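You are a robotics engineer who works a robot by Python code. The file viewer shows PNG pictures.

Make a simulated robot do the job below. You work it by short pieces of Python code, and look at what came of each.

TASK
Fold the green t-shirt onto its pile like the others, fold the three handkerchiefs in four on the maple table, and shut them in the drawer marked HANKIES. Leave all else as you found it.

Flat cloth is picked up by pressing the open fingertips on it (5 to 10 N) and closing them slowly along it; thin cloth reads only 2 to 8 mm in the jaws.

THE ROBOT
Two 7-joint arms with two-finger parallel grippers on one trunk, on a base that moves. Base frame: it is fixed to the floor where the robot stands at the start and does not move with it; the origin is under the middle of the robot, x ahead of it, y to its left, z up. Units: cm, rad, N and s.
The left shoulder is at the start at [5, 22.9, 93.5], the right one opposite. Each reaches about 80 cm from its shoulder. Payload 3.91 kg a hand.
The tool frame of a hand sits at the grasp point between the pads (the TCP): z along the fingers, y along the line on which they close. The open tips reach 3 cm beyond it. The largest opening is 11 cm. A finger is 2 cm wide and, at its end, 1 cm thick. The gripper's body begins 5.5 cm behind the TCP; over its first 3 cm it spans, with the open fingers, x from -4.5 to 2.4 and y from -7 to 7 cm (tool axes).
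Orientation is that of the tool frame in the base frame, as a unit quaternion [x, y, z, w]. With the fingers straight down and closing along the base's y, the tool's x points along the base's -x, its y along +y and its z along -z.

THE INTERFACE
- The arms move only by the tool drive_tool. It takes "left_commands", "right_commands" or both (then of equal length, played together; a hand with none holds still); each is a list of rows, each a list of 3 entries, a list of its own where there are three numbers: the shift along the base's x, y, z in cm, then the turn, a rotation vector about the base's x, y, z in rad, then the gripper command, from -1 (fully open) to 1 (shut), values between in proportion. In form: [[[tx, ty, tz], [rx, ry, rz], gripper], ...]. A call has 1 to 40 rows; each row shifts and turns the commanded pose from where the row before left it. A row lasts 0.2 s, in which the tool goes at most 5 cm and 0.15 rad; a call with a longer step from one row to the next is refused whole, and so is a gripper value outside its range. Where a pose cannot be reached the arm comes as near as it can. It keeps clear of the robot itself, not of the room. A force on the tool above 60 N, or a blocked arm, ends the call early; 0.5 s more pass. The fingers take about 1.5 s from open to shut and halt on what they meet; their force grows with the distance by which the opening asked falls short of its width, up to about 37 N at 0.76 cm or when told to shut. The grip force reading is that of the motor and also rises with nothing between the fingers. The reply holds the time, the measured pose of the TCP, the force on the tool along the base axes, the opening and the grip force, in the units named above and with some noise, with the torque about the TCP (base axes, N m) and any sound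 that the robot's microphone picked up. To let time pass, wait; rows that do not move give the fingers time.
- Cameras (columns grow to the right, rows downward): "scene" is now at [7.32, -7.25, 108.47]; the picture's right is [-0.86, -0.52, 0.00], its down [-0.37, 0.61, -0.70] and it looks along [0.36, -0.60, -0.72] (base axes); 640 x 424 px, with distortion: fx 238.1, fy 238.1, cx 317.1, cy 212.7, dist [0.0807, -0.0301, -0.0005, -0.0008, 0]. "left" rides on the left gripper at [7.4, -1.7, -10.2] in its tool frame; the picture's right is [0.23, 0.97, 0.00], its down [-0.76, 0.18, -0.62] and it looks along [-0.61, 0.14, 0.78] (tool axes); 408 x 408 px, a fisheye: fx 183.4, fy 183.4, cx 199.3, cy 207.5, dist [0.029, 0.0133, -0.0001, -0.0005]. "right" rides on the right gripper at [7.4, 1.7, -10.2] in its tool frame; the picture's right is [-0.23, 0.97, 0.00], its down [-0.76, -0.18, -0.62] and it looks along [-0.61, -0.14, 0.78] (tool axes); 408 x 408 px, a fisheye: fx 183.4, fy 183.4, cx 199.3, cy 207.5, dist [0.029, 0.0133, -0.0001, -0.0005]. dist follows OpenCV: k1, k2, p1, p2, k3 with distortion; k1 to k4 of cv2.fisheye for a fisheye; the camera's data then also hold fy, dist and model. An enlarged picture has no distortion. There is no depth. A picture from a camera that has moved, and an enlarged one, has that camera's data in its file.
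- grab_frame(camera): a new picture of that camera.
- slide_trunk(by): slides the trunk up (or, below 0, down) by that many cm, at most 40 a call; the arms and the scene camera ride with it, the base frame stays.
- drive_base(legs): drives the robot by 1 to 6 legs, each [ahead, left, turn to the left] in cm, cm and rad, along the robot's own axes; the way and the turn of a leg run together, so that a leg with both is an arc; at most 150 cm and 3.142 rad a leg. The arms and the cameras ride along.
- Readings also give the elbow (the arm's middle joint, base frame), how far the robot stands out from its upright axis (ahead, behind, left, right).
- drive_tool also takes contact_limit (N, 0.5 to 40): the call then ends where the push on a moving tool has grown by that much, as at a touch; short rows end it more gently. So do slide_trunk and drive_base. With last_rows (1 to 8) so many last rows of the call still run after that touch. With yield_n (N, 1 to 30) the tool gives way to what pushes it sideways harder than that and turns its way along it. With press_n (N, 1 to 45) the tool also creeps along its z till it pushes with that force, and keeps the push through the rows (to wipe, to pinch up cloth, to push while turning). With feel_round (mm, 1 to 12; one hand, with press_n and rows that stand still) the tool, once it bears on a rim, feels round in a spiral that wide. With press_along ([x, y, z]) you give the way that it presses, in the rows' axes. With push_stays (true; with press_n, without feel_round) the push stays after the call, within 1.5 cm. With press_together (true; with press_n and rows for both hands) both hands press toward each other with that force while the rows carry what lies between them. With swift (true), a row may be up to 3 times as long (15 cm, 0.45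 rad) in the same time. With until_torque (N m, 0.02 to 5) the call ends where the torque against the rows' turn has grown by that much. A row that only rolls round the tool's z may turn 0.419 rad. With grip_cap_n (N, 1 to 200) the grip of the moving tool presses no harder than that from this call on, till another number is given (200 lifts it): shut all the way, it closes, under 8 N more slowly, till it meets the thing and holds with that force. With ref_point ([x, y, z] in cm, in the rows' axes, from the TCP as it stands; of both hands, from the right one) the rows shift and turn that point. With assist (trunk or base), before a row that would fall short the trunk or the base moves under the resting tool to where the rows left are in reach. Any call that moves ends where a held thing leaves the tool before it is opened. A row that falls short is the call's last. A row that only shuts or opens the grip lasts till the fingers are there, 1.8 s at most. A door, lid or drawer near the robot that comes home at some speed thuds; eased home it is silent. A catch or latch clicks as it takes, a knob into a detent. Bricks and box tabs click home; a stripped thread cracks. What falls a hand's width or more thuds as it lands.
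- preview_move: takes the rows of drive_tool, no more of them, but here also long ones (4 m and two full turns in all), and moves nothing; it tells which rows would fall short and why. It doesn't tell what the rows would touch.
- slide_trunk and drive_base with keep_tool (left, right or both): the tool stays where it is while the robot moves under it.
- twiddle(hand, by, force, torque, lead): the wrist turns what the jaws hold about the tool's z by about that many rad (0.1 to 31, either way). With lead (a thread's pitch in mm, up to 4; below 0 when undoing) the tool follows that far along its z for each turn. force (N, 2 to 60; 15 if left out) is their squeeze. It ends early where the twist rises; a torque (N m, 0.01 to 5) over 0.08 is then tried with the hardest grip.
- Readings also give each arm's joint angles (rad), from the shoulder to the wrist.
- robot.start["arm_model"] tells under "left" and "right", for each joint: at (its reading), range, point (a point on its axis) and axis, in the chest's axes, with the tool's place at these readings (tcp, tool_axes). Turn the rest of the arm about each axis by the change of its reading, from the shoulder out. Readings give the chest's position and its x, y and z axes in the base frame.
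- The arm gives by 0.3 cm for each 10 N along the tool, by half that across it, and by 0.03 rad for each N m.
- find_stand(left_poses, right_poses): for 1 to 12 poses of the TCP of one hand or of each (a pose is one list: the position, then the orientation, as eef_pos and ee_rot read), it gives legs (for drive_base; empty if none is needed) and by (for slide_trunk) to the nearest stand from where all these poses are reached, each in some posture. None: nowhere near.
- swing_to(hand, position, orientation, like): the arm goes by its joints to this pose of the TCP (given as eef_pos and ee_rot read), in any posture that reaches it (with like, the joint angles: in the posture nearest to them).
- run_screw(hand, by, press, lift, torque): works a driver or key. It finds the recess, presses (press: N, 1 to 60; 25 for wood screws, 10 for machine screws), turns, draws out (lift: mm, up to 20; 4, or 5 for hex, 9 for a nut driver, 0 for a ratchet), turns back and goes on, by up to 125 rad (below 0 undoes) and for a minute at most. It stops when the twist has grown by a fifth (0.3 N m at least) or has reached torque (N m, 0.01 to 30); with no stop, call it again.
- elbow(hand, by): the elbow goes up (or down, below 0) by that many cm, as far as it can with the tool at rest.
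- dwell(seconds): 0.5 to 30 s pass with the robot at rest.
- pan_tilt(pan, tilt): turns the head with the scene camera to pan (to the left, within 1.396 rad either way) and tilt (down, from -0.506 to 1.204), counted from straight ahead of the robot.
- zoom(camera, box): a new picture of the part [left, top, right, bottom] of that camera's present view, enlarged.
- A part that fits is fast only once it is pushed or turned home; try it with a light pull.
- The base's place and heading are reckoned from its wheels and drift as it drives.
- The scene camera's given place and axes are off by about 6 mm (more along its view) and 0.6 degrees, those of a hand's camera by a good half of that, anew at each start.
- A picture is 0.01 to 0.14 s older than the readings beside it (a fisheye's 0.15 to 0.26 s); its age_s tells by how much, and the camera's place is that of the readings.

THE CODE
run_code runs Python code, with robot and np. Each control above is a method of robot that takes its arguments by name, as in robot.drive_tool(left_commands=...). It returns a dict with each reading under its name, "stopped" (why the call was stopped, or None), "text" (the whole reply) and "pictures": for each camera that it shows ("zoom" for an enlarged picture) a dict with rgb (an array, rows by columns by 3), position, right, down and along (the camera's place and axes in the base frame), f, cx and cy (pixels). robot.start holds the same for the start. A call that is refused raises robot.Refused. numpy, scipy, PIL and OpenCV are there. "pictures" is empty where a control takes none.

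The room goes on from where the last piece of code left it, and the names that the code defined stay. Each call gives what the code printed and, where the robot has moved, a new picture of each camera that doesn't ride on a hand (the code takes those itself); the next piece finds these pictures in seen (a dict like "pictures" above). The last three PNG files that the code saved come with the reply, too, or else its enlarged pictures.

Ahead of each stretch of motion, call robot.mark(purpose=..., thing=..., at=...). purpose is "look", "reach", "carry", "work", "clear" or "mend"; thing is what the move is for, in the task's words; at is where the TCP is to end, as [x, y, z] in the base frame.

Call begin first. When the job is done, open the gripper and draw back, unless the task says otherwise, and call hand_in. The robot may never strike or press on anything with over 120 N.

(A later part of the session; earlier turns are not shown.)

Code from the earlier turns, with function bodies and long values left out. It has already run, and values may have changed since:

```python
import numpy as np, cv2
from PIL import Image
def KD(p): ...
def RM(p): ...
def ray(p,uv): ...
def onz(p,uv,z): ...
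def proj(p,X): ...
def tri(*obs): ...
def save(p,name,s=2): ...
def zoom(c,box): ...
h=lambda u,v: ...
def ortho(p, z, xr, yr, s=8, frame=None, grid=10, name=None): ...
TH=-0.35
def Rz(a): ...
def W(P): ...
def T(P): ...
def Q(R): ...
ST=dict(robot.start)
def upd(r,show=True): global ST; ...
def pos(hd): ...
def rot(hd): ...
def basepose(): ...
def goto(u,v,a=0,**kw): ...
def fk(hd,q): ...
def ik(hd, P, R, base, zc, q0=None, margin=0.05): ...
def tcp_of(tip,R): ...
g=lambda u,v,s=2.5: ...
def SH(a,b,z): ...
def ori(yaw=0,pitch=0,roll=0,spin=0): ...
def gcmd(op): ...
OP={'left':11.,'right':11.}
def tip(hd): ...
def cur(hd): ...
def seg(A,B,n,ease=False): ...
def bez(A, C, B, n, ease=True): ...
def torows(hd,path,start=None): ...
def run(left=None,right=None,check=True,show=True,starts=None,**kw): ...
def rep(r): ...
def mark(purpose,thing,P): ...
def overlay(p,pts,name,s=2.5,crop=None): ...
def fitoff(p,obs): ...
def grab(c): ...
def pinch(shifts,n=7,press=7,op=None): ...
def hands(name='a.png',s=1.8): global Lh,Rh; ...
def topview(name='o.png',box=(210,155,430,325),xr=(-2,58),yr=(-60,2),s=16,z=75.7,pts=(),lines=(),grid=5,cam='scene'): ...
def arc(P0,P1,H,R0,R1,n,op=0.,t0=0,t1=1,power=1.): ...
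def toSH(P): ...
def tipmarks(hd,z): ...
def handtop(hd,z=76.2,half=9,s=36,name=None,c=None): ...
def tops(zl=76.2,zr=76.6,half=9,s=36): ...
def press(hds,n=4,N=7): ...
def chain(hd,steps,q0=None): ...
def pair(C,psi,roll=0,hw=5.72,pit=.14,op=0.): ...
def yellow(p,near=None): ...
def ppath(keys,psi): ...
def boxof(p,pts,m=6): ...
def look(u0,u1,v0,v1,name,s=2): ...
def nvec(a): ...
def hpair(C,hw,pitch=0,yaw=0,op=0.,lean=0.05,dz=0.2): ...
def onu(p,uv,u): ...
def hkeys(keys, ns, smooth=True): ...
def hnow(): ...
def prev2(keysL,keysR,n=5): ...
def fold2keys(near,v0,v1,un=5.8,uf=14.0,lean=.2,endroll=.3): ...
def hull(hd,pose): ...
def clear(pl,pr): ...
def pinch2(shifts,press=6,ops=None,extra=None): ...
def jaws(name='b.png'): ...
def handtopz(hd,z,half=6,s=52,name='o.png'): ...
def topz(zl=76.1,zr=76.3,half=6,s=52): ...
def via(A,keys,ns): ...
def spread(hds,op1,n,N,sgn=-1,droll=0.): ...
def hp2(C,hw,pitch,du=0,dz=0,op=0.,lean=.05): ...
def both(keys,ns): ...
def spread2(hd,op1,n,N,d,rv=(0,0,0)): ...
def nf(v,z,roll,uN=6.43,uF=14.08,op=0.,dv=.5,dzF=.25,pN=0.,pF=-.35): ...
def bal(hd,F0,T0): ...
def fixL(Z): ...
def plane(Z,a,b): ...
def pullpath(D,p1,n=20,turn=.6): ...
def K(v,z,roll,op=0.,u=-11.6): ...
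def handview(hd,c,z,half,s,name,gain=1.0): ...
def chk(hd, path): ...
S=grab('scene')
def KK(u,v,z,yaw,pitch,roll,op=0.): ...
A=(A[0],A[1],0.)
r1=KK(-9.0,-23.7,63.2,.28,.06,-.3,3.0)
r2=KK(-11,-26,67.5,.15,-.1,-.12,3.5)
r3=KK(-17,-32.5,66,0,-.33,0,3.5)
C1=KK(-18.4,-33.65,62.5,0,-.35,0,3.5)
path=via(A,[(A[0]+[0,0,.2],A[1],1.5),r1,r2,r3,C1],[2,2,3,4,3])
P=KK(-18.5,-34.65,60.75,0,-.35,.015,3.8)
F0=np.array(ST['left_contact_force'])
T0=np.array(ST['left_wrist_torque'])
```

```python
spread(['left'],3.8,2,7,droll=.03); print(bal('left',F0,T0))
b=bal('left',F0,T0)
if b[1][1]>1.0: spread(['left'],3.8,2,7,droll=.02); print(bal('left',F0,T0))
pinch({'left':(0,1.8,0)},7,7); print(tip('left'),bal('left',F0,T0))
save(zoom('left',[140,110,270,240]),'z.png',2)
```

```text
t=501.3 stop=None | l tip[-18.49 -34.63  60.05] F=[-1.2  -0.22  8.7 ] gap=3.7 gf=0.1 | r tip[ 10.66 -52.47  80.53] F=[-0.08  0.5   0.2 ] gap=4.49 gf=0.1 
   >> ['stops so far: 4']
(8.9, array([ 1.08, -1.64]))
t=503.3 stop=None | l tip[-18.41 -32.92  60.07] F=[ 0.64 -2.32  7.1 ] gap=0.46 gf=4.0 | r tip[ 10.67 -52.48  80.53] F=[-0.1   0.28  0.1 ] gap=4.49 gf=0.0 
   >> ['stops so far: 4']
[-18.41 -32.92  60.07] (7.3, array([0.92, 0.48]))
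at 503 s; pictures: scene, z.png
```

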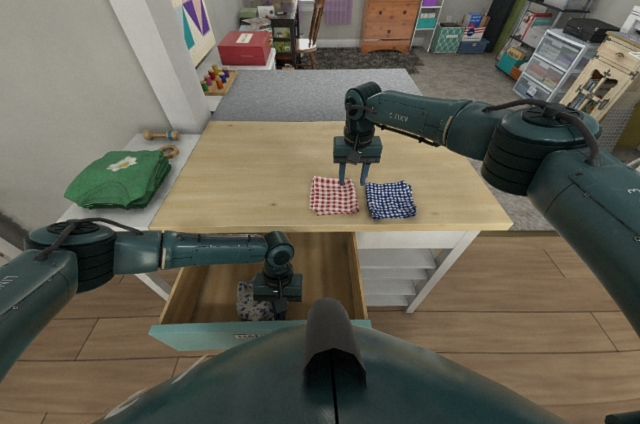

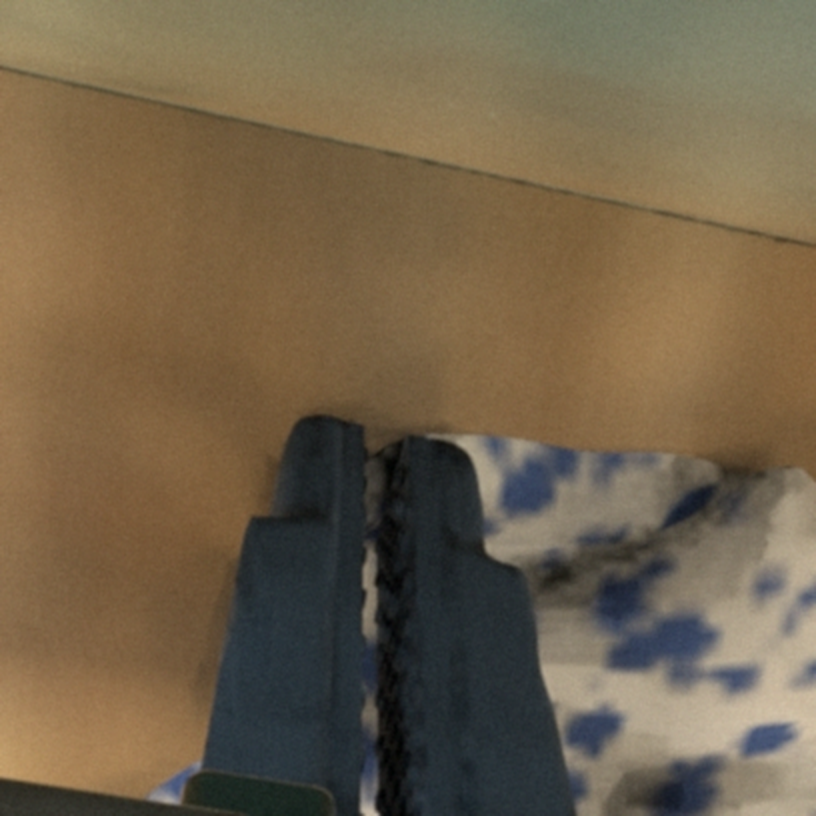

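```python
A=cur('left'); A=(A[0],A[1],0.)
pl=via(A,[(A[0]+[0,0,.5],A[1],0.),KK(-17.3,-30.5,63.5,-.05,-.33,0),KK(-15,-25.5,68.5,-.4,-.1,-.15),KK(-13,-21.5,72,-.75,.05,-.25)],[3,4,5,5])
B=cur('right')
pr=via(B,[KK(3,-50,81,0,0,0,4.2),KK(-9,-44.5,79,0,0,0,3.8),KK(-11,-39.5,66.5,0,0,0,3.6)],[5,5,7])
print(chk('left',pl),chk('right',pr),clear(pl,pr))
mark('mend','white handkerchief',pl[-1][0])
run(left=pl,right=pr)
Z=handview('right',(-11,-36),59.9,9,50,'z.png',1.3); hands('a.png')
```

```text
{'left': 7.0, 'right': 11.9, 'front': 2.3, 'table': 4.8, 'floor': 0.1} {'left': 21.6, 'right': 7.3, 'front': 6.7, 'table': 4.1, 'floor': 6.7} [15.2, 14.2, 13.1, 11.8, 10.1, 8.0, 6.1, 5.7, 6.0, 6.4, 5.6, 4.7, 4.9, 5.0, 5.5, 5.9, 6.3]
t=507.2 stop=None | l tip[-13.06 -21.36  71.8 ] F=[ 0.45 -0.37 -0.4 ] gap=0.07 gf=37.2 | r tip[-11.02 -39.51  66.37] F=[-0.42  0.27  0.3 ] gap=3.56 gf=0.0 
   >> ['stops so far: 4']
at 508 s; pictures: scene, z.png, a.png
```

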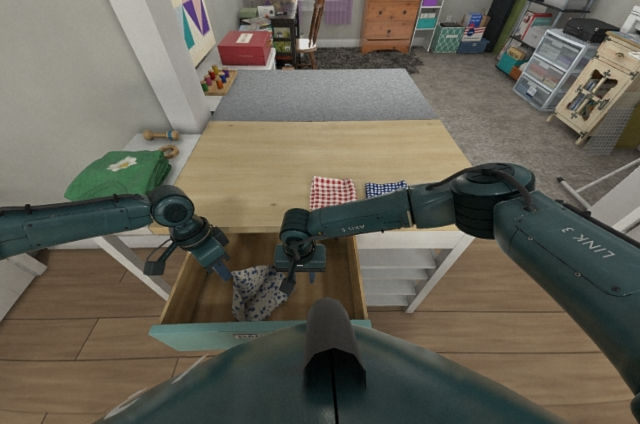

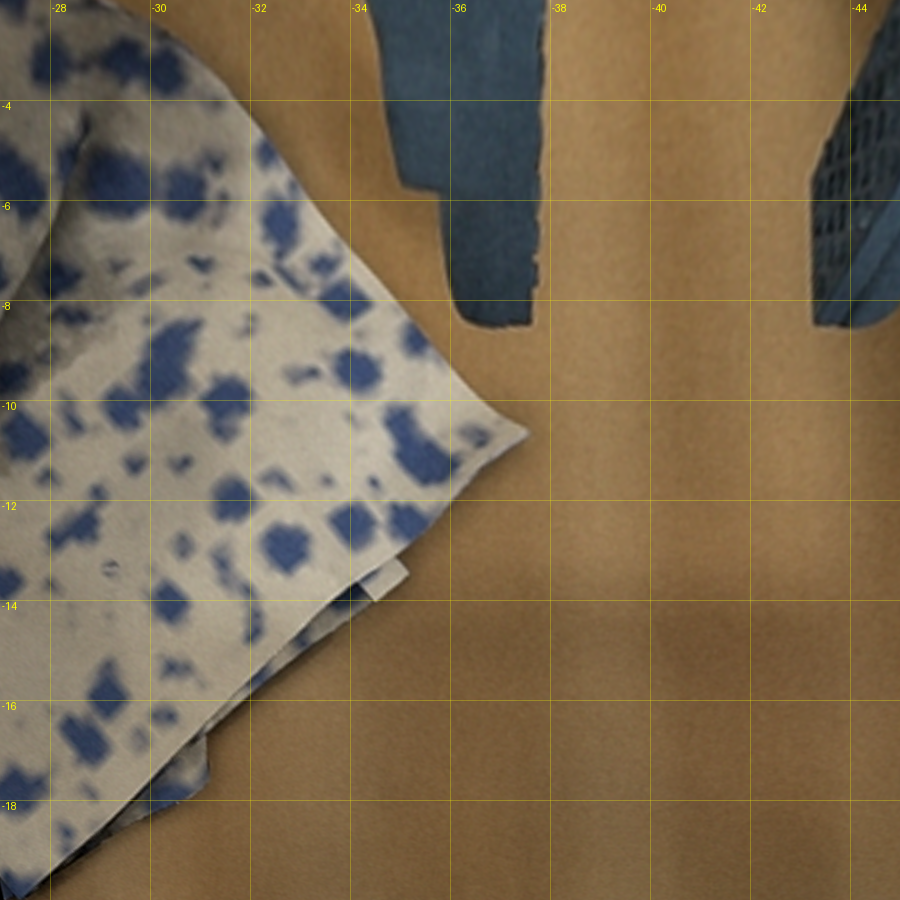

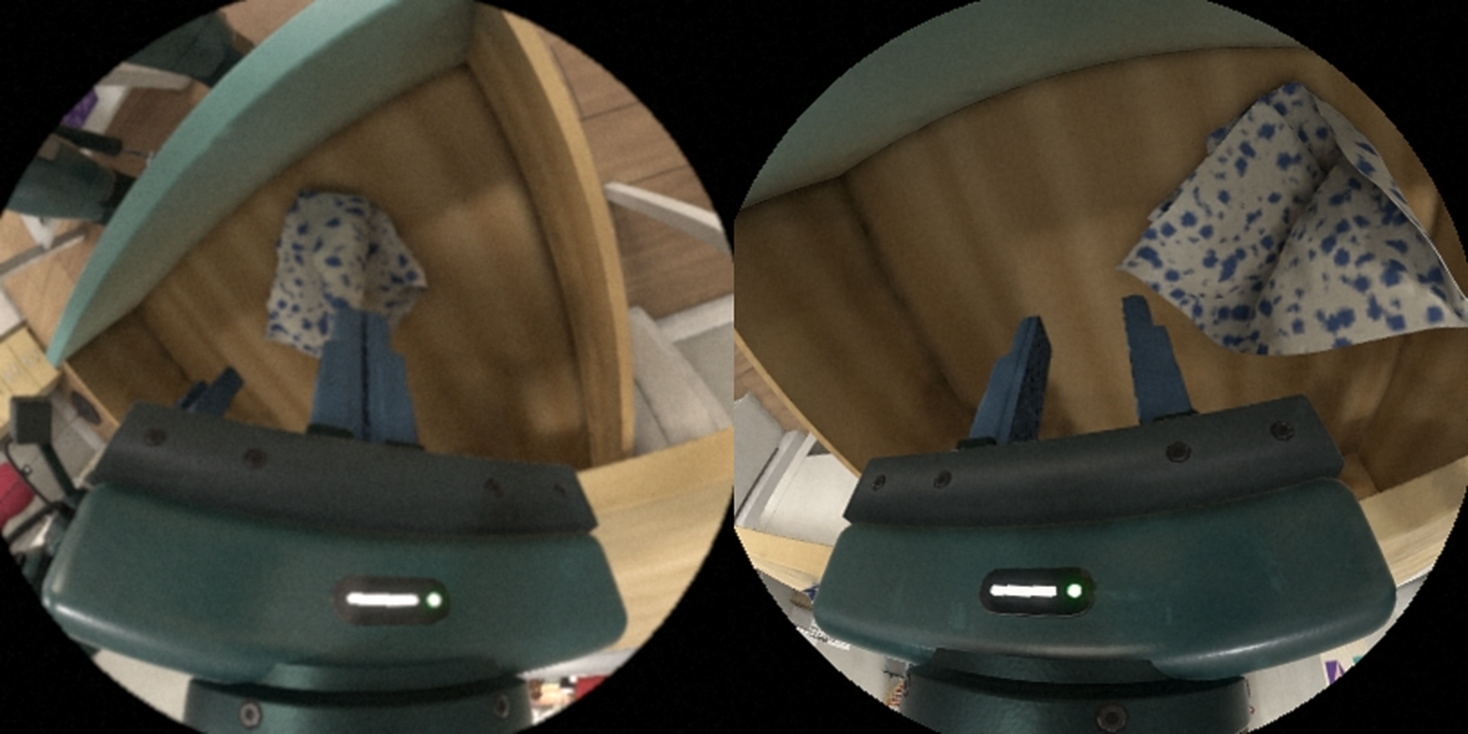

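```python
P=KK(-9.8,-35.6,61.0,.71,0,.0,3.4)
pr=via(cur('right'),[KK(-10,-36,63.5,.6,0,0,3.4),P],[5,3])+[P,P]
print(chk('right',pr),min(clear([cur('left')]*len(pr),pr)))
mark('mend','white handkerchief',P[0])
run(right=pr,show=False)
F0=np.array(ST['right_contact_force']);T0=np.array(ST['right_wrist_torque'])
press(['right'],6,7); print(tip('right'),bal('right',F0,T0))
Image.fromarray(handtopz('right',59.9,6,55)).save('o.png')
```

```text
{'left': 17.4, 'right': 7.4, 'front': 3.7, 'table': 2.1, 'floor': 1.2} 5.1
t=511.4 stop=None | l tip[-13.08 -21.34  71.78] F=[ 0.36 -0.4  -0.3 ] gap=0.07 gf=36.6 | r tip[ -9.75 -35.55  59.83] F=[-0.78 -1.35  8.2 ] gap=3.56 gf=0.2 
   >> ['stops so far: 4']
[ -9.75 -35.55  59.83] (8.3, array([-2.54,  2.07]))
at 512 s; pictures: scene, o.png
```

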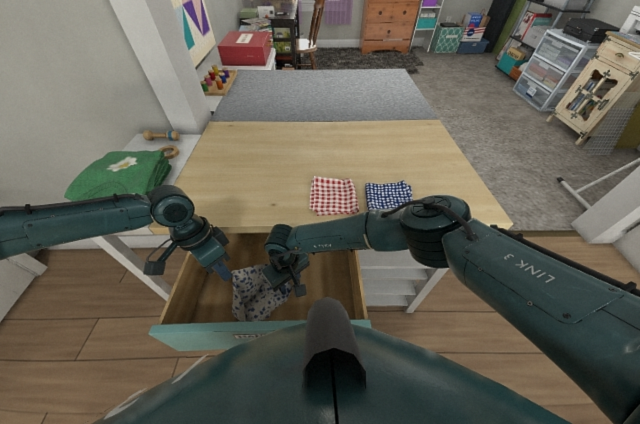

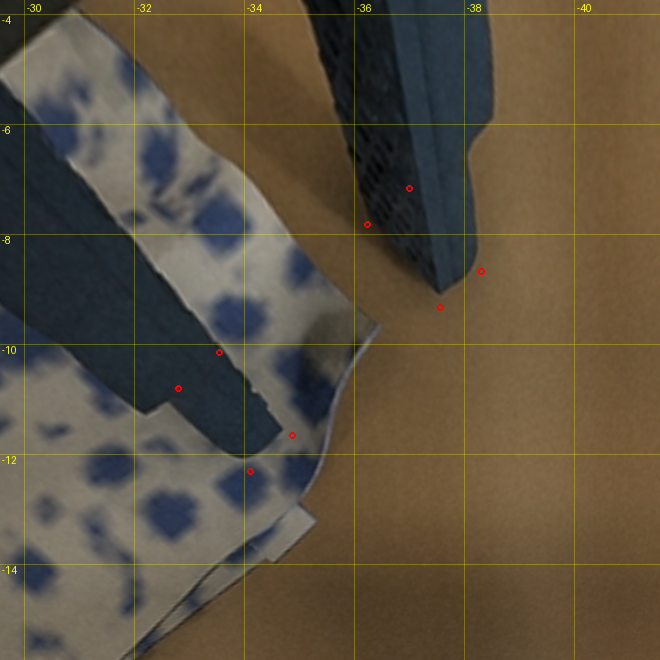

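```python
def rollp(hd,yaw,d,N=7,n=2):
    rv=(Rz(TH)@np.array([np.cos(yaw),np.sin(yaw),0])*d/n).tolist()
    return upd(robot.drive_tool(**{hd+'_commands':[[[0,0,0],rv,gcmd(OP[hd])]]*n},press_n=N,press_along=[0,0,-1]),False)
nrm=np.array([-np.sin(.71),np.cos(.71)])
rollp('right',.71,.035); b=bal('right',F0,T0); print(b,b[1]@nrm)
if b[1]@nrm>1.3: rollp('right',.71,.025); b=bal('right',F0,T0); print(b,b[1]@nrm)
pinch({'right':(1.6*nrm[0],1.6*nrm[1],0)},7,7); print(tip('right'),bal('right',F0,T0))
save(zoom('right',[130,110,260,240]),'z.png',2)
```

```text
(6.3, array([-1.78,  1.53])) 2.320557782683813
(8.0, array([ 0.54, -2.21])) -2.027969982290653
t=517.4 stop=None | l tip[-13.09 -21.33  71.77] F=[ 0.49 -0.46 -0.4 ] gap=0.07 gf=36.8 | r tip[-10.75 -34.28  59.74] F=[ 1.32 -0.69  7.  ] gap=0.4 gf=5.7 
   >> ['stops so far: 4']
[-10.75 -34.28  59.74] (7.1, array([-1.25, -0.35]))
at 517 s; pictures: scene, z.png
```

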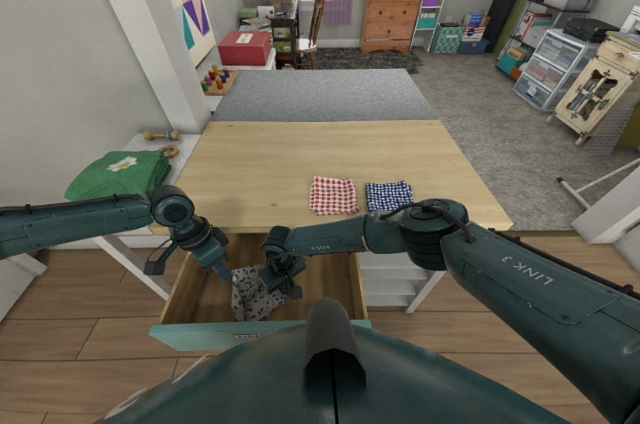

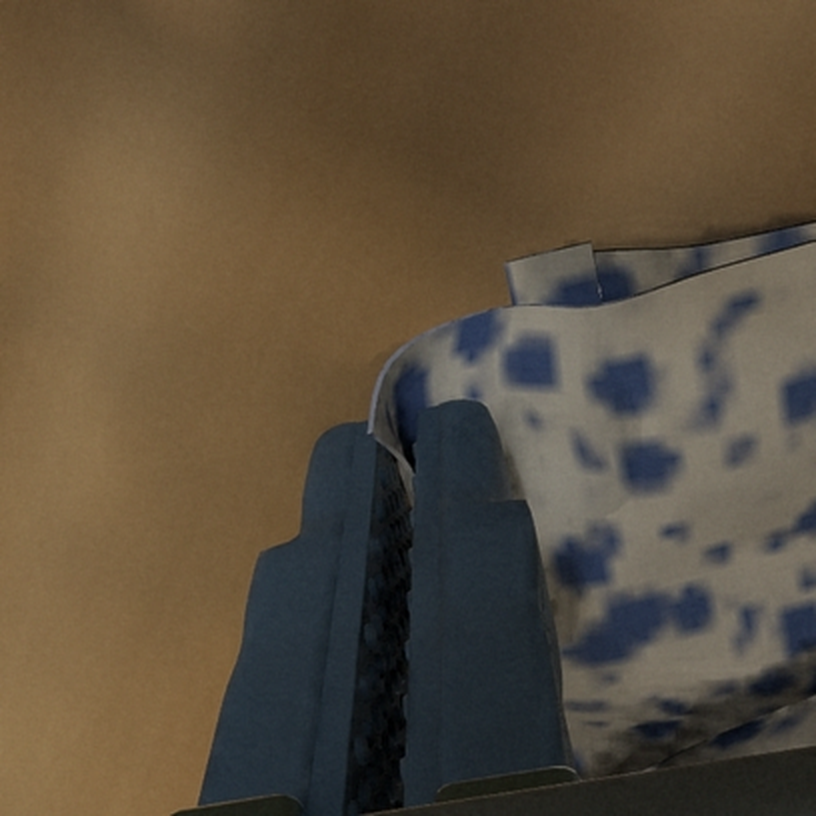

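```python
def PS(u,v,z,pitch=0,roll=0,spin=0,op=0.): return (np.array([u,v,z]),ori(0,pitch,roll,spin),op)
A=cur('left'); A=(A[0],A[1],0.); B=cur('right'); B=(B[0],B[1],0.)
pl=via(A,[A,PS(-12.5,-20.5,73,.1,-.2,-.9),PS(-11.5,-18.5,80,.15,-.12,-1.3),PS(-11,-17.5,90,.25,-.08,-1.57)],[3,5,5,5])
pr=via(B,[(B[0]+[0,0,.5],B[1],0.),PS(-11,-37,69,.05,.1,.85),PS(-11.3,-39,79.5,.15,.12,1.0),PS(-11,-39.5,90,.25,.08,1.1)],[3,5,5,5])
print(chk('left',pl),chk('right',pr),min(clear(pl,pr)),[round(float(np.linalg.norm(a[0]-b[0])),1) for a,b in zip(pl,pr)])
mark('mend','white handkerchief',pr[-1][0])
run(left=pl,right=pr)
hands('a.png'); save(zoom('scene',[200,170,380,340]),'z.png',2)
```

```text
{'left': 6.9, 'right': 28.0, 'front': 8.6, 'table': 4.8, 'floor': 11.7} {'left': 16.4, 'right': 9.8, 'front': 3.1, 'table': 2.6, 'floor': 0.1} 5.0 [17.7, 17.6, 17.4, 17.1, 16.8, 16.7, 16.8, 17.1, 17.7, 18.3, 19.0, 19.7, 20.4, 20.8, 21.1, 21.4, 21.7, 22.0]
t=521.7 stop=None | l tip[-11.08 -17.5   90.02] F=[ 0.02 -0.63 -0.6 ] gap=0.07 gf=36.7 | r tip[-11.18 -39.52  89.72] F=[ 0.6   0.11 -0.2 ] gap=0.17 gf=37.3 
   >> ['stops so far: 4']
at 522 s; pictures: scene, a.png, z.png
```

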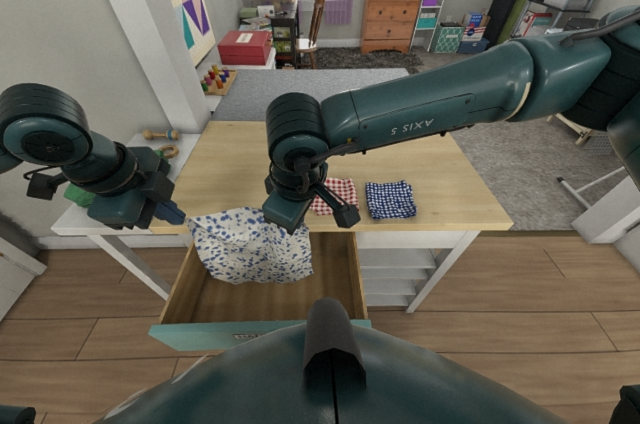

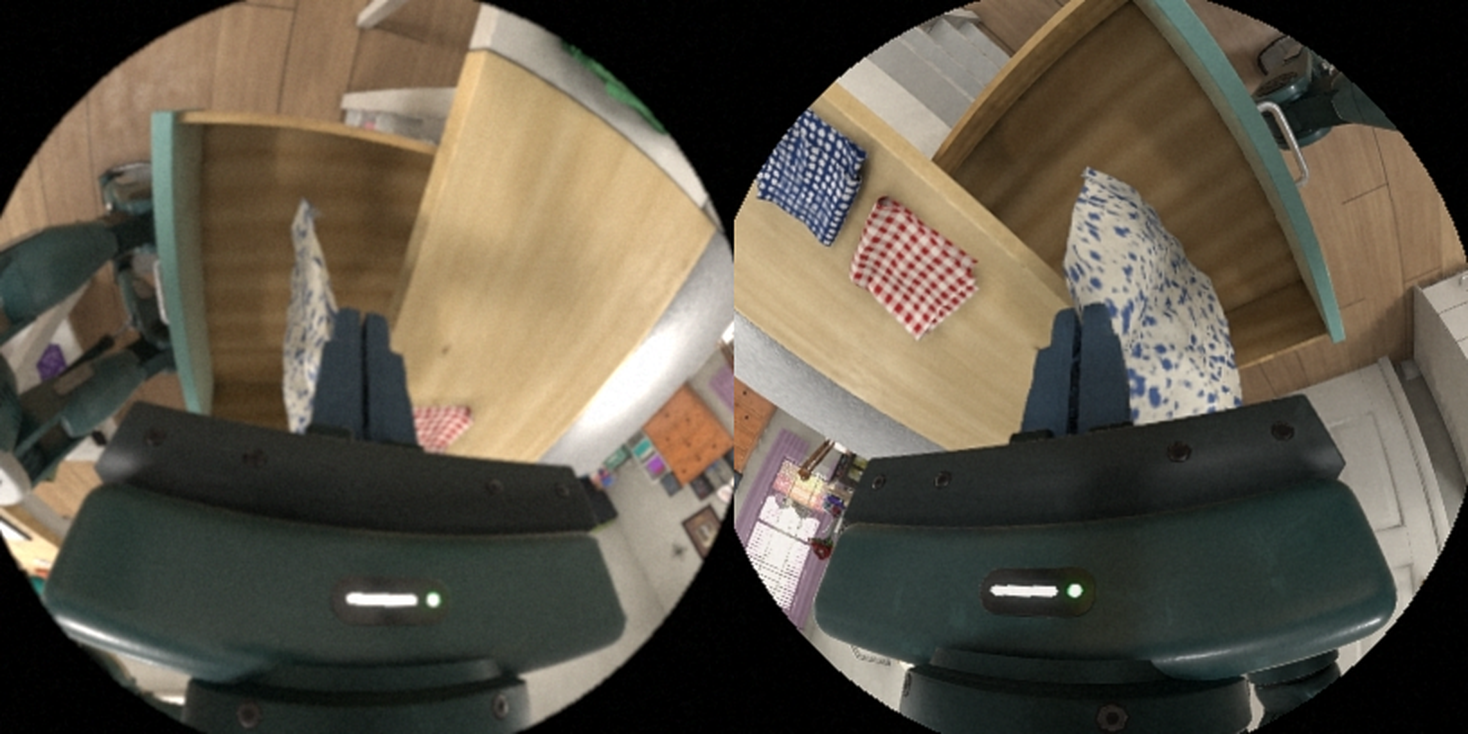

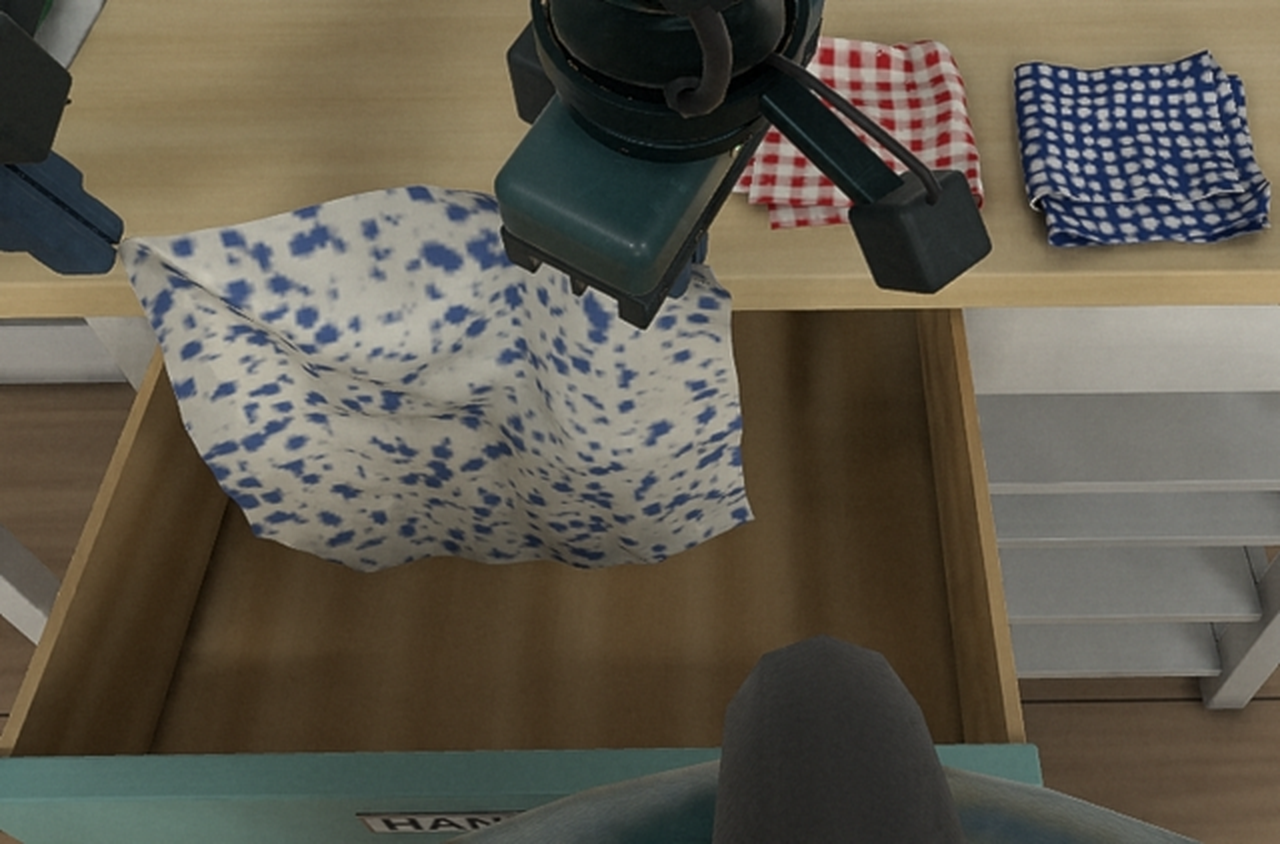

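```python
def prev(left=None,right=None,dv=0.,du=0.,n=260):
    a={}
    sh=np.array([du,dv,0])
    if left is not None: a['left_commands']=torows('left',[(p[0]-sh,p[1],p[2]) for p in left])
    if right is not None: a['right_commands']=torows('right',[(p[0]-sh,p[1],p[2]) for p in right])
    return robot.preview_move(**a)['text'][:n]
print(basepose())
for bv in (-23,-20):
  dv=bv+43.7
  for pF in (.1,.25,.4):
    L=[PS(0,-20,90,.2,0,-2.3),PS(13.2,-35.9,80,pF,0,-np.pi+.01),PS(13.2,-35.9,76,pF,0,-np.pi+.01),PS(13.2,-30,84,pF,0,-np.pi+.01),PS(13.2,-23,86.5,pF,-.15,-np.pi+.01),PS(13.2,-11.8,77.5,pF,-.3,-np.pi+.01),PS(13.2,-8,80,pF,-.3,-np.pi+.01)]
    Rr=[PS(-11,-55,90,.25,0,.5)]*len(L)
    print(bv,'far',pF,prev(L,Rr,dv))
  for pN in (.45,.7):
    Rr=[PS(0,-38,90,.3,0,.5),PS(2.3,-35.9,80,pN,0,0),PS(2.3,-35.9,76,pN,0,0),PS(2.3,-30,84,pN,0,0),PS(2.3,-23,86.5,pN,-.15,0),PS(2.3,-11.8,77.5,pN,-.3,0),PS(2.3,-8,80,pN,-.3,0)]
    L=[PS(-5,15,92,.25,0,-1.57)]*len(Rr)
    print(bv,'near',pN,prev(L,Rr,dv))
```

```text
(array([-50.29, -43.69]), 0.012999999999999956)
-23 far 0.1 left hand would fall short: row 2, 3, 4, 5 (row 2: joint 2 at its end (1 is at the shoulder); short by 6.8 cm and 0.244 rad; another posture of the arm reaches the last pose; with assist the robot looks for a place from which the rows are in reach)
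-23 far 0.25 left hand would fall short: row 2, 3, 4 (row 2: joint 2 at its end (1 is at the shoulder); short by 4.9 cm and 0.175 rad; another posture of the arm reaches the last pose; with assist the robot looks for a place from which the rows are in reach)
-23 far 0.4 left hand would fall short: row 2, 3 (row 2: joint 2 at its end (1 is at the shoulder); short by 2.7 cm and 0.105 rad; another posture of the arm reaches the last pose; with assist the robot looks for a place from which the rows are in reach)
-23 near 0.45 right hand would fall short: row 7 (row 7: joint 2 at its end (1 is at the shoulder); short by 3.0 cm and 0.0 rad; no clear posture reaches the last pose from here; it does with the base 7.1 cm ahead and 7.1 to the left; it does with the tool turned by [0.227,
-23 near 0.7 right hand would fall short: row 7 (row 7: joint 2 at its end (1 is at the shoulder); short by 1.6 cm and 0.0 rad; no clear posture reaches the last pose from here; it does with the base 10.0 cm ahead and 0.0 to the left; it does with the tool turned by [0.227
-20 far 0.1 left hand would fall short: row 2, 3, 4, 5 (row 2: joint 2 at its end (1 is at the shoulder); short by 8.7 cm and 0.314 rad; another posture of the arm reaches the last pose; with assist the robot looks for a place from which the rows are in reach)
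-20 far 0.25 left hand would fall short: row 2, 3, 4 (row 2: joint 2 at its end (1 is at the shoulder); short by 7.1 cm and 0.262 rad; another posture of the arm reaches the last pose; with assist the robot looks for a place from which the rows are in reach)
-20 far 0.4 left hand would fall short: row 2, 3, 4 (row 2: joint 2 at its end (1 is at the shoulder); short by 5.3 cm and 0.192 rad; another posture of the arm reaches the last pose; with assist the robot looks for a place from which the rows are in reach)
-20 near 0.45 every row is in reach
-20 near 0.7 every row is in reach
at 524 s; pictures: scene
```

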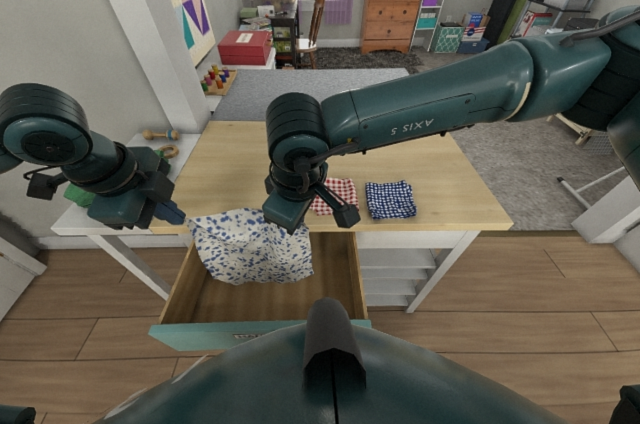

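```python
mark('mend','white handkerchief',tip('left'))
goto(-50.4,-31,0,keep_tool='both')
print(tip('left'),tip('right'),ST['stopped'])
hands('a.png'); save(grab('scene'),'s.png',2)
```

```text
t=527.1 stop=None | l tip[-10.89 -17.36  89.94] F=[ 0.49 -0.46 -0.5 ] gap=0.07 gf=37.1 | r tip[-11.1  -39.34  89.68] F=[ 0.61  0.97 -0.2 ] gap=0.17 gf=36.7 
   >> ['stops so far: 4']
base (array([-50.61, -30.76]), -0.007000000000000006) [44.0, 30.0, 50.0, 46.0]
[-10.89 -17.36  89.94] [-11.1  -39.34  89.68] None
at 528 s; pictures: scene, a.png, s.png
```

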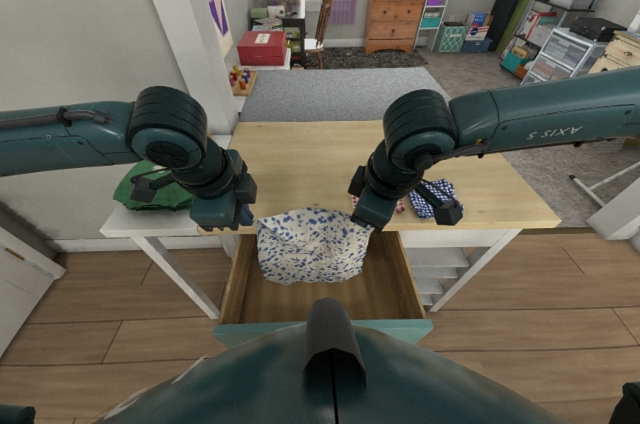

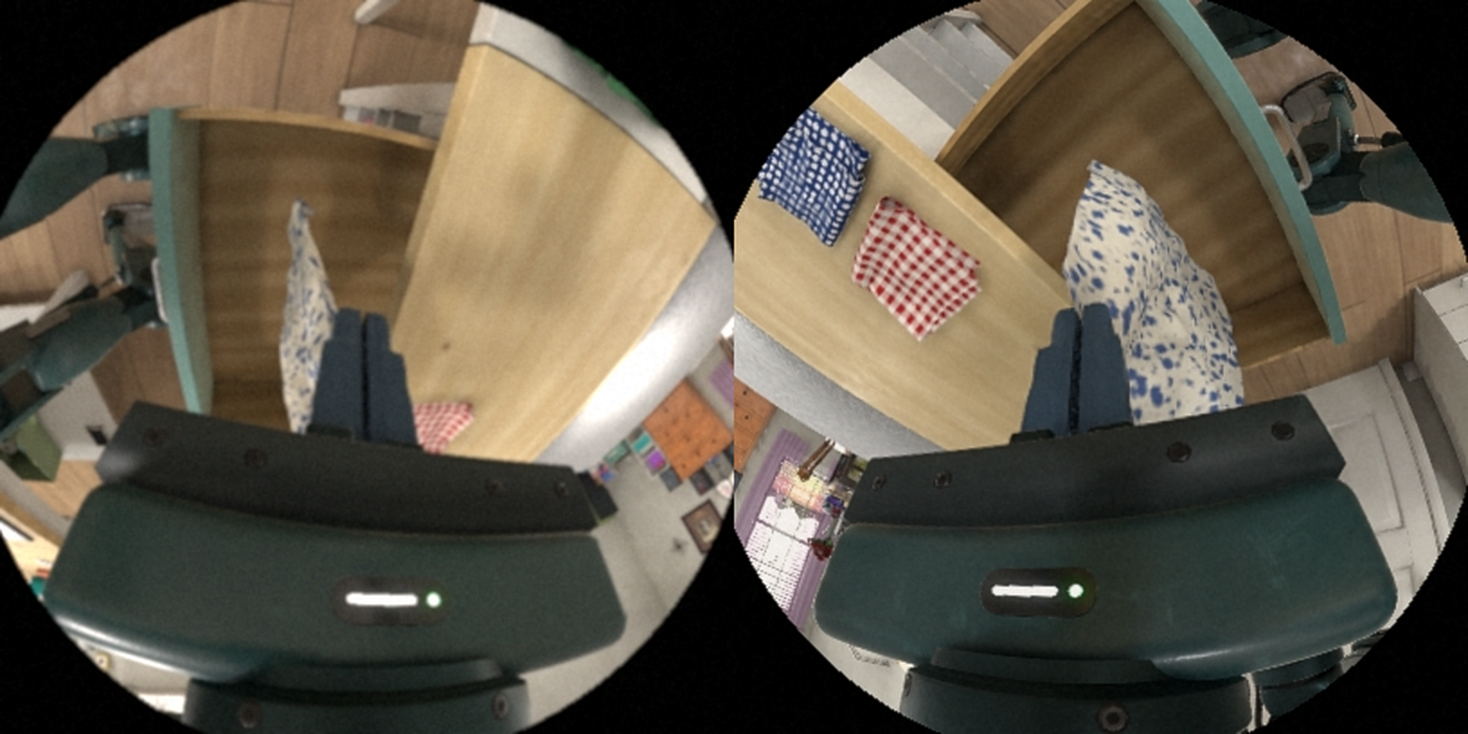

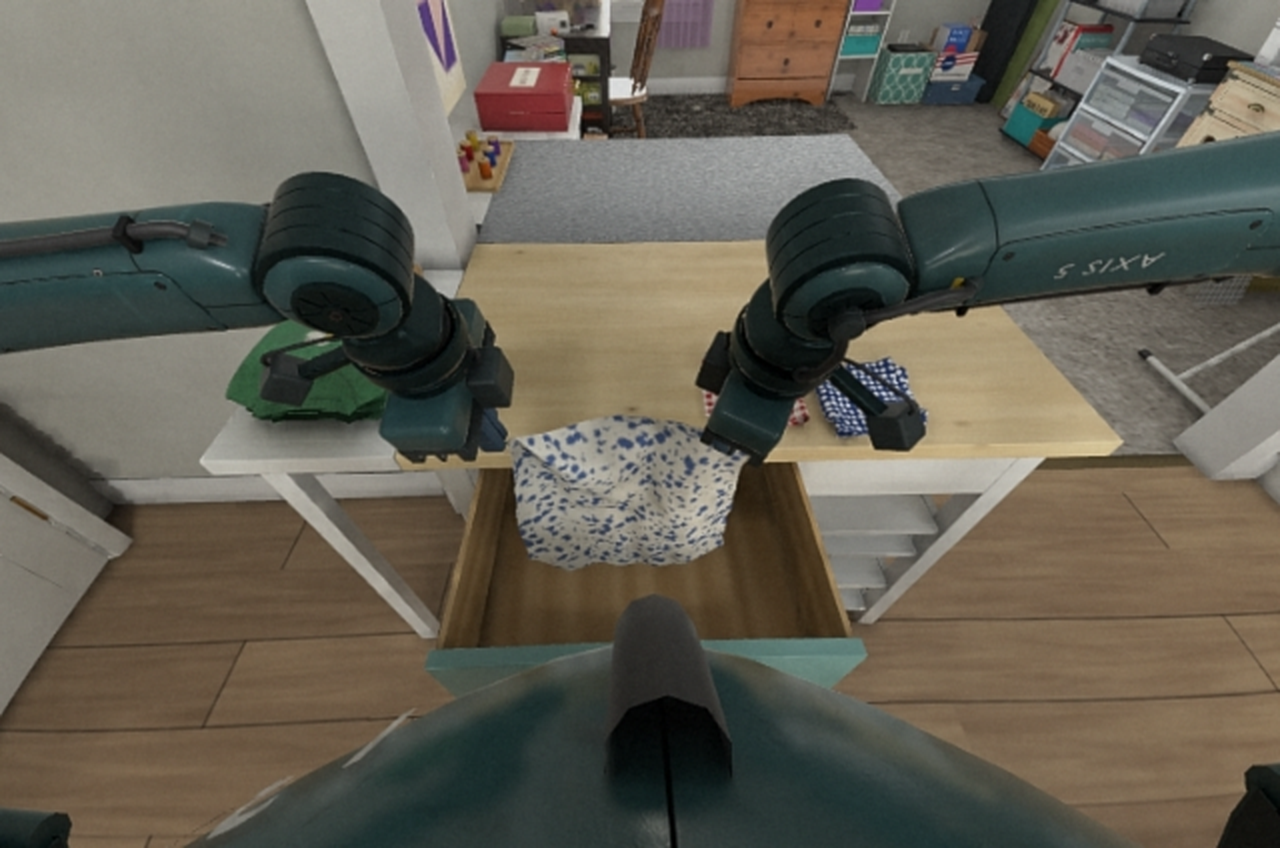

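```python
S2=grab('scene')
a=ortho(S,75.9,(-8,56),(-100,6),8,frame=W,name='o1.png',grid=10); b=ortho(S2,75.9,(-8,56),(-100,6),8,frame=W,name='o2.png',grid=10)
Image.fromarray(np.vstack([np.array(Image.open('o1.png')),np.array(Image.open('o2.png'))])).save('o.png')
ga=cv2.cvtColor(a,cv2.COLOR_RGB2GRAY).astype(np.float32); gb=cv2.cvtColor(b,cv2.COLOR_RGB2GRAY).astype(np.float32)
def match(u,v,hw=4,sr=3):
    r=int((56-u)*8); c=int((6-v)*8); k=int(hw*8); s=int(sr*8)
    t=ga[max(0,r-k):r+k,max(0,c-k):c+k]; w=gb[max(0,r-k-s):r+k+s,max(0,c-k-s):c+k+s]
    m=cv2.matchTemplate(w,t,cv2.TM_CCOEFF_NORMED); i,j=np.unravel_index(m.argmax(),m.shape)
    return round(-(i-(max(0,r-k)-max(0,r-k-s)))/8,2),round(-(j-(max(0,c-k)-max(0,c-k-s)))/8,2),round(float(m.max()),2)
for p in [(2,-69),(1,-57),(0,-91),(46,-3)]: print(p,match(*p,3,2))
save(zoom('scene',[240,195,390,300]),'z.png',2)
```

```text
(2, -69) (np.float64(-1.25), np.float64(0.5), 0.85)
(1, -57) (np.float64(0.12), np.float64(0.0), 0.96)
(0, -91) (np.float64(0.25), np.float64(0.25), 0.98)
(46, -3) (np.float64(-0.12), np.float64(0.25), 0.95)
at 528 s; pictures: o2.png, o.png, z.png
```

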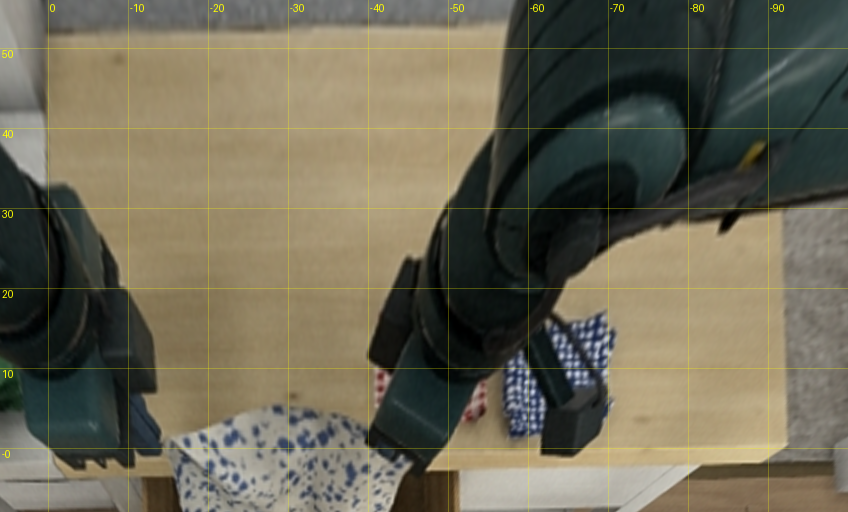

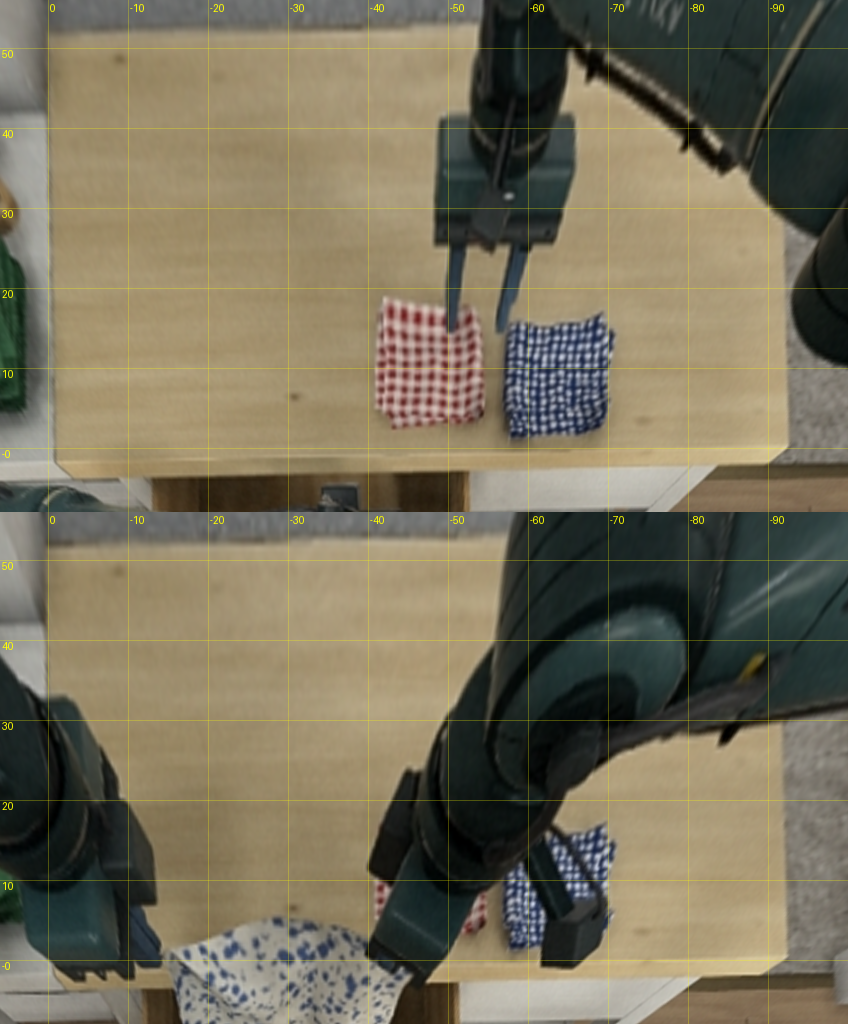

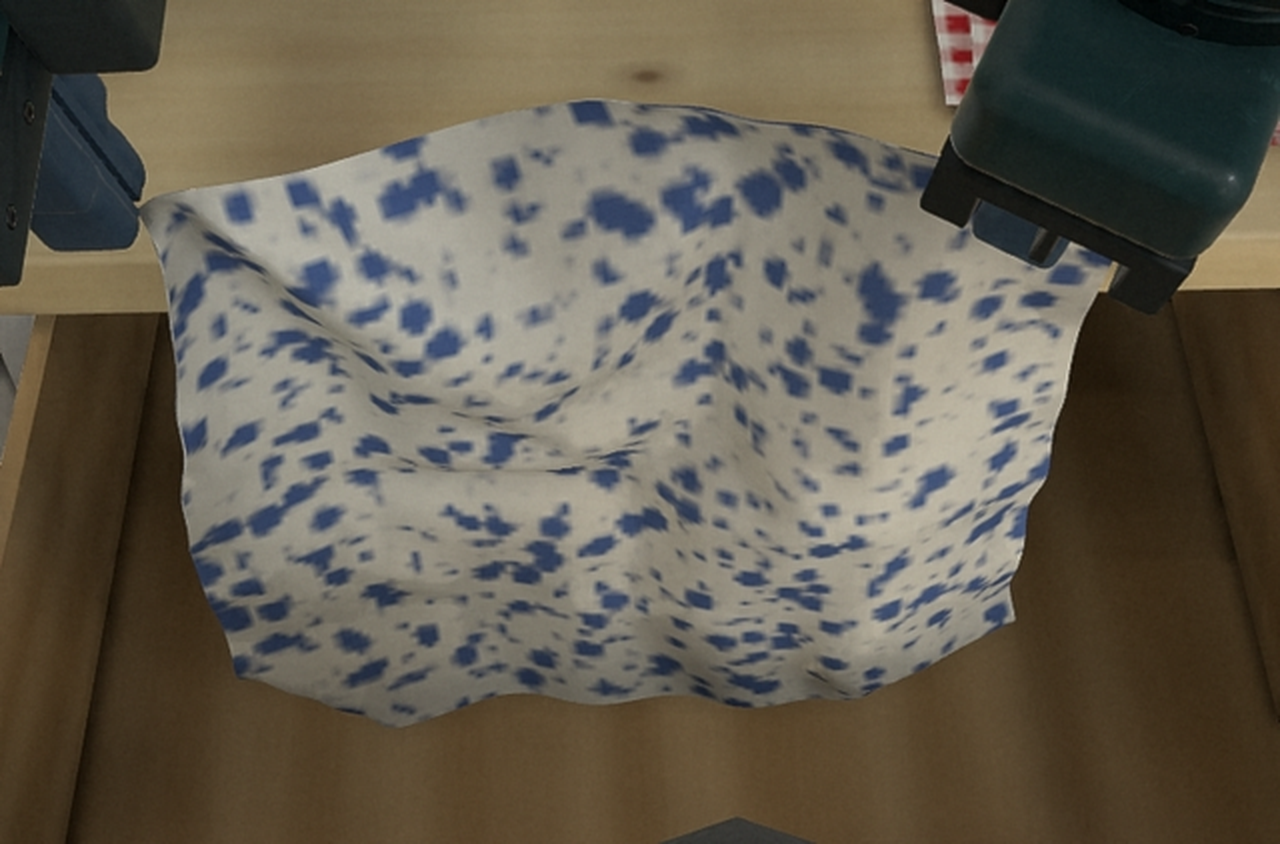

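```python
def HP(u,v,z,hw,pitch,sr=1.2,op=0.,lean=.06,du=0.,dz=.15):
    return PS(u+du/2,v+hw,z,pitch,-lean,-1.57,op),PS(u-du/2,v-hw,z+dz,pitch,lean,sr,op)
def cur0(hd): 
    c=cur(hd); return (c[0],c[1],OP[hd])
def both0(keys,ns): return via(cur0('left'),[k[0] for k in keys],ns),via(cur0('right'),[k[1] for k in keys],ns)
for sr in (1.4,1.25,1.1):
    keys=[HP(-7,-24.6,96.5,12.3,.25,sr),HP(3,-24.0,96.5,12.5,.3,sr),HP(12,-24.0,93,12.5,.4,sr),HP(16.5,-24.0,90,12.5,.45,sr)]
    pl,pr=both0(keys,[6,6,7,5])
    ext=[HP(20,-24,88.5,12.5,.5,sr),HP(12,-24,87,12.5,.45,sr),HP(2.5,-24,77.5,12.5,.4,sr),HP(-1,-24,80,12.5,.4,sr)]
    t=prev(pl+[e[0] for e in ext],pr+[e[1] for e in ext]); print(sr,t)
    if 'every row' in t: break
SR=sr
mark('mend','white handkerchief',keys[-1][1][0])
run(left=pl,right=pr)
hands('a.png'); Z=topview('o.png',box=(240,170,390,270),xr=(-6,30),yr=(-46,-4),s=24,z=75.9,grid=5)
```

```text
1.4 right hand would fall short: row 5, 6, 7, 8, 9, 10, 11, 12, 13, 14, 15, 16, 17, 18, 19, 20, 21, 22, 23, 24, 25, 26, 27 (row 5: joint 7 at its end (1 is at the shoulder); short by 0.6 cm and 0.035 rad; another posture of the arm reaches the last pose; with assi
1.25 right hand would fall short: row 8, 9, 10, 11, 12, 13, 14, 15, 16, 17, 18, 19, 20, 21, 22, 23, 24, 25, 26, 27 (row 8: joint 7 at its end (1 is at the shoulder); short by 1.5 cm and 0.0 rad; another posture of the arm reaches the last pose; with assist the robo
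1.1 right hand would fall short: row 11, 12, 13, 14, 15, 16, 17, 18, 19, 20, 21, 22, 23, 24, 25, 26 (row 11: joint 7 at its end (1 is at the shoulder); short by 0.6 cm and 0.0 rad; another posture of the arm reaches the last pose; with assist the robot looks for a
PREVIEW right hand would fall short: row 11, 12, 13, 14, 15, 16, 17, 18, 19, 20, 21, 22, 23, 24 (row 11: joint 7 at its end (1 is at the shoulder); short by 0.6 cm and 0.0 rad; another posture of the arm reaches the last pose; with assist the robot looks for a place from which the rows are in reach)
Traceback (most recent call last):
  File "code200", line 14, in <module>
    run(left=pl,right=pr)
    ~~~^^^^^^^^^^^^^^^^^^
  File "code13", line 42, in run
    if check!='warn': raise Exception('not in reach')
                      ^^^^^^^^^^^^^^^^^^^^^^^^^^^^^^^
Exception: not in reach
at 528 s; pictures: scene
```

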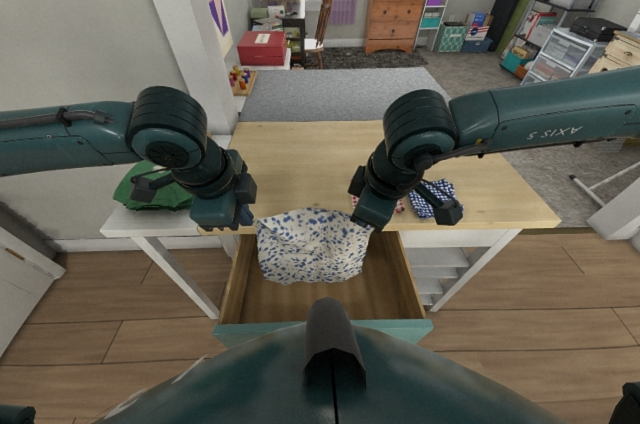

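```python
ok=False
for sr in (.85,.75,.65,.55,.45,.3):
    keys=[HP(-7,-24.6,96.5,12.3,.25,1.05),HP(3,-24.0,96.5,12.5,.3,(sr+1.05)/2),HP(12,-24.0,93,12.5,.4,sr+.05),HP(16.5,-24.0,90,12.5,.45,sr)]
    pl,pr=both0(keys,[6,6,7,5])
    ext=[HP(20,-24,88.5,12.5,.5,sr-.1),HP(12,-24,87,12.5,.45,sr),HP(2.5,-24,77.5,12.5,.4,1.0),HP(-1,-24,80,12.5,.4,1.0)]
    t=prev(pl+[e[0] for e in ext],pr+[e[1] for e in ext]); print(sr,t)
    if 'every row' in t: ok=True; break
SR=sr
if ok:
    mark('mend','white handkerchief',keys[-1][1][0])
    run(left=pl,right=pr)
    hands('a.png'); Z=topview('o.png',box=(240,170,390,270),xr=(-6,30),yr=(-46,-4),s=24,z=75.9,grid=5)
```

```text
0.85 right hand would fall short: row 18, 19, 20, 21, 22, 23, 24, 25 (row 18: joint 7 at its end (1 is at the shoulder); short by 0.9 cm and 0.0 rad; another posture of the arm reaches the last pose; with assist the robot looks for a place from which the rows are i
0.75 every row is in reach
t=533.1 stop=None | l tip[ 16.55 -11.6   90.01] F=[ 0.47 -1.   -0.5 ] gap=0.07 gf=37.4 | r tip[ 16.48 -36.55  90.13] F=[ 0.77  0.81 -0.4 ] gap=0.17 gf=36.6 
   >> ['stops so far: 4']
at 533 s; pictures: scene, a.png, o.png
```

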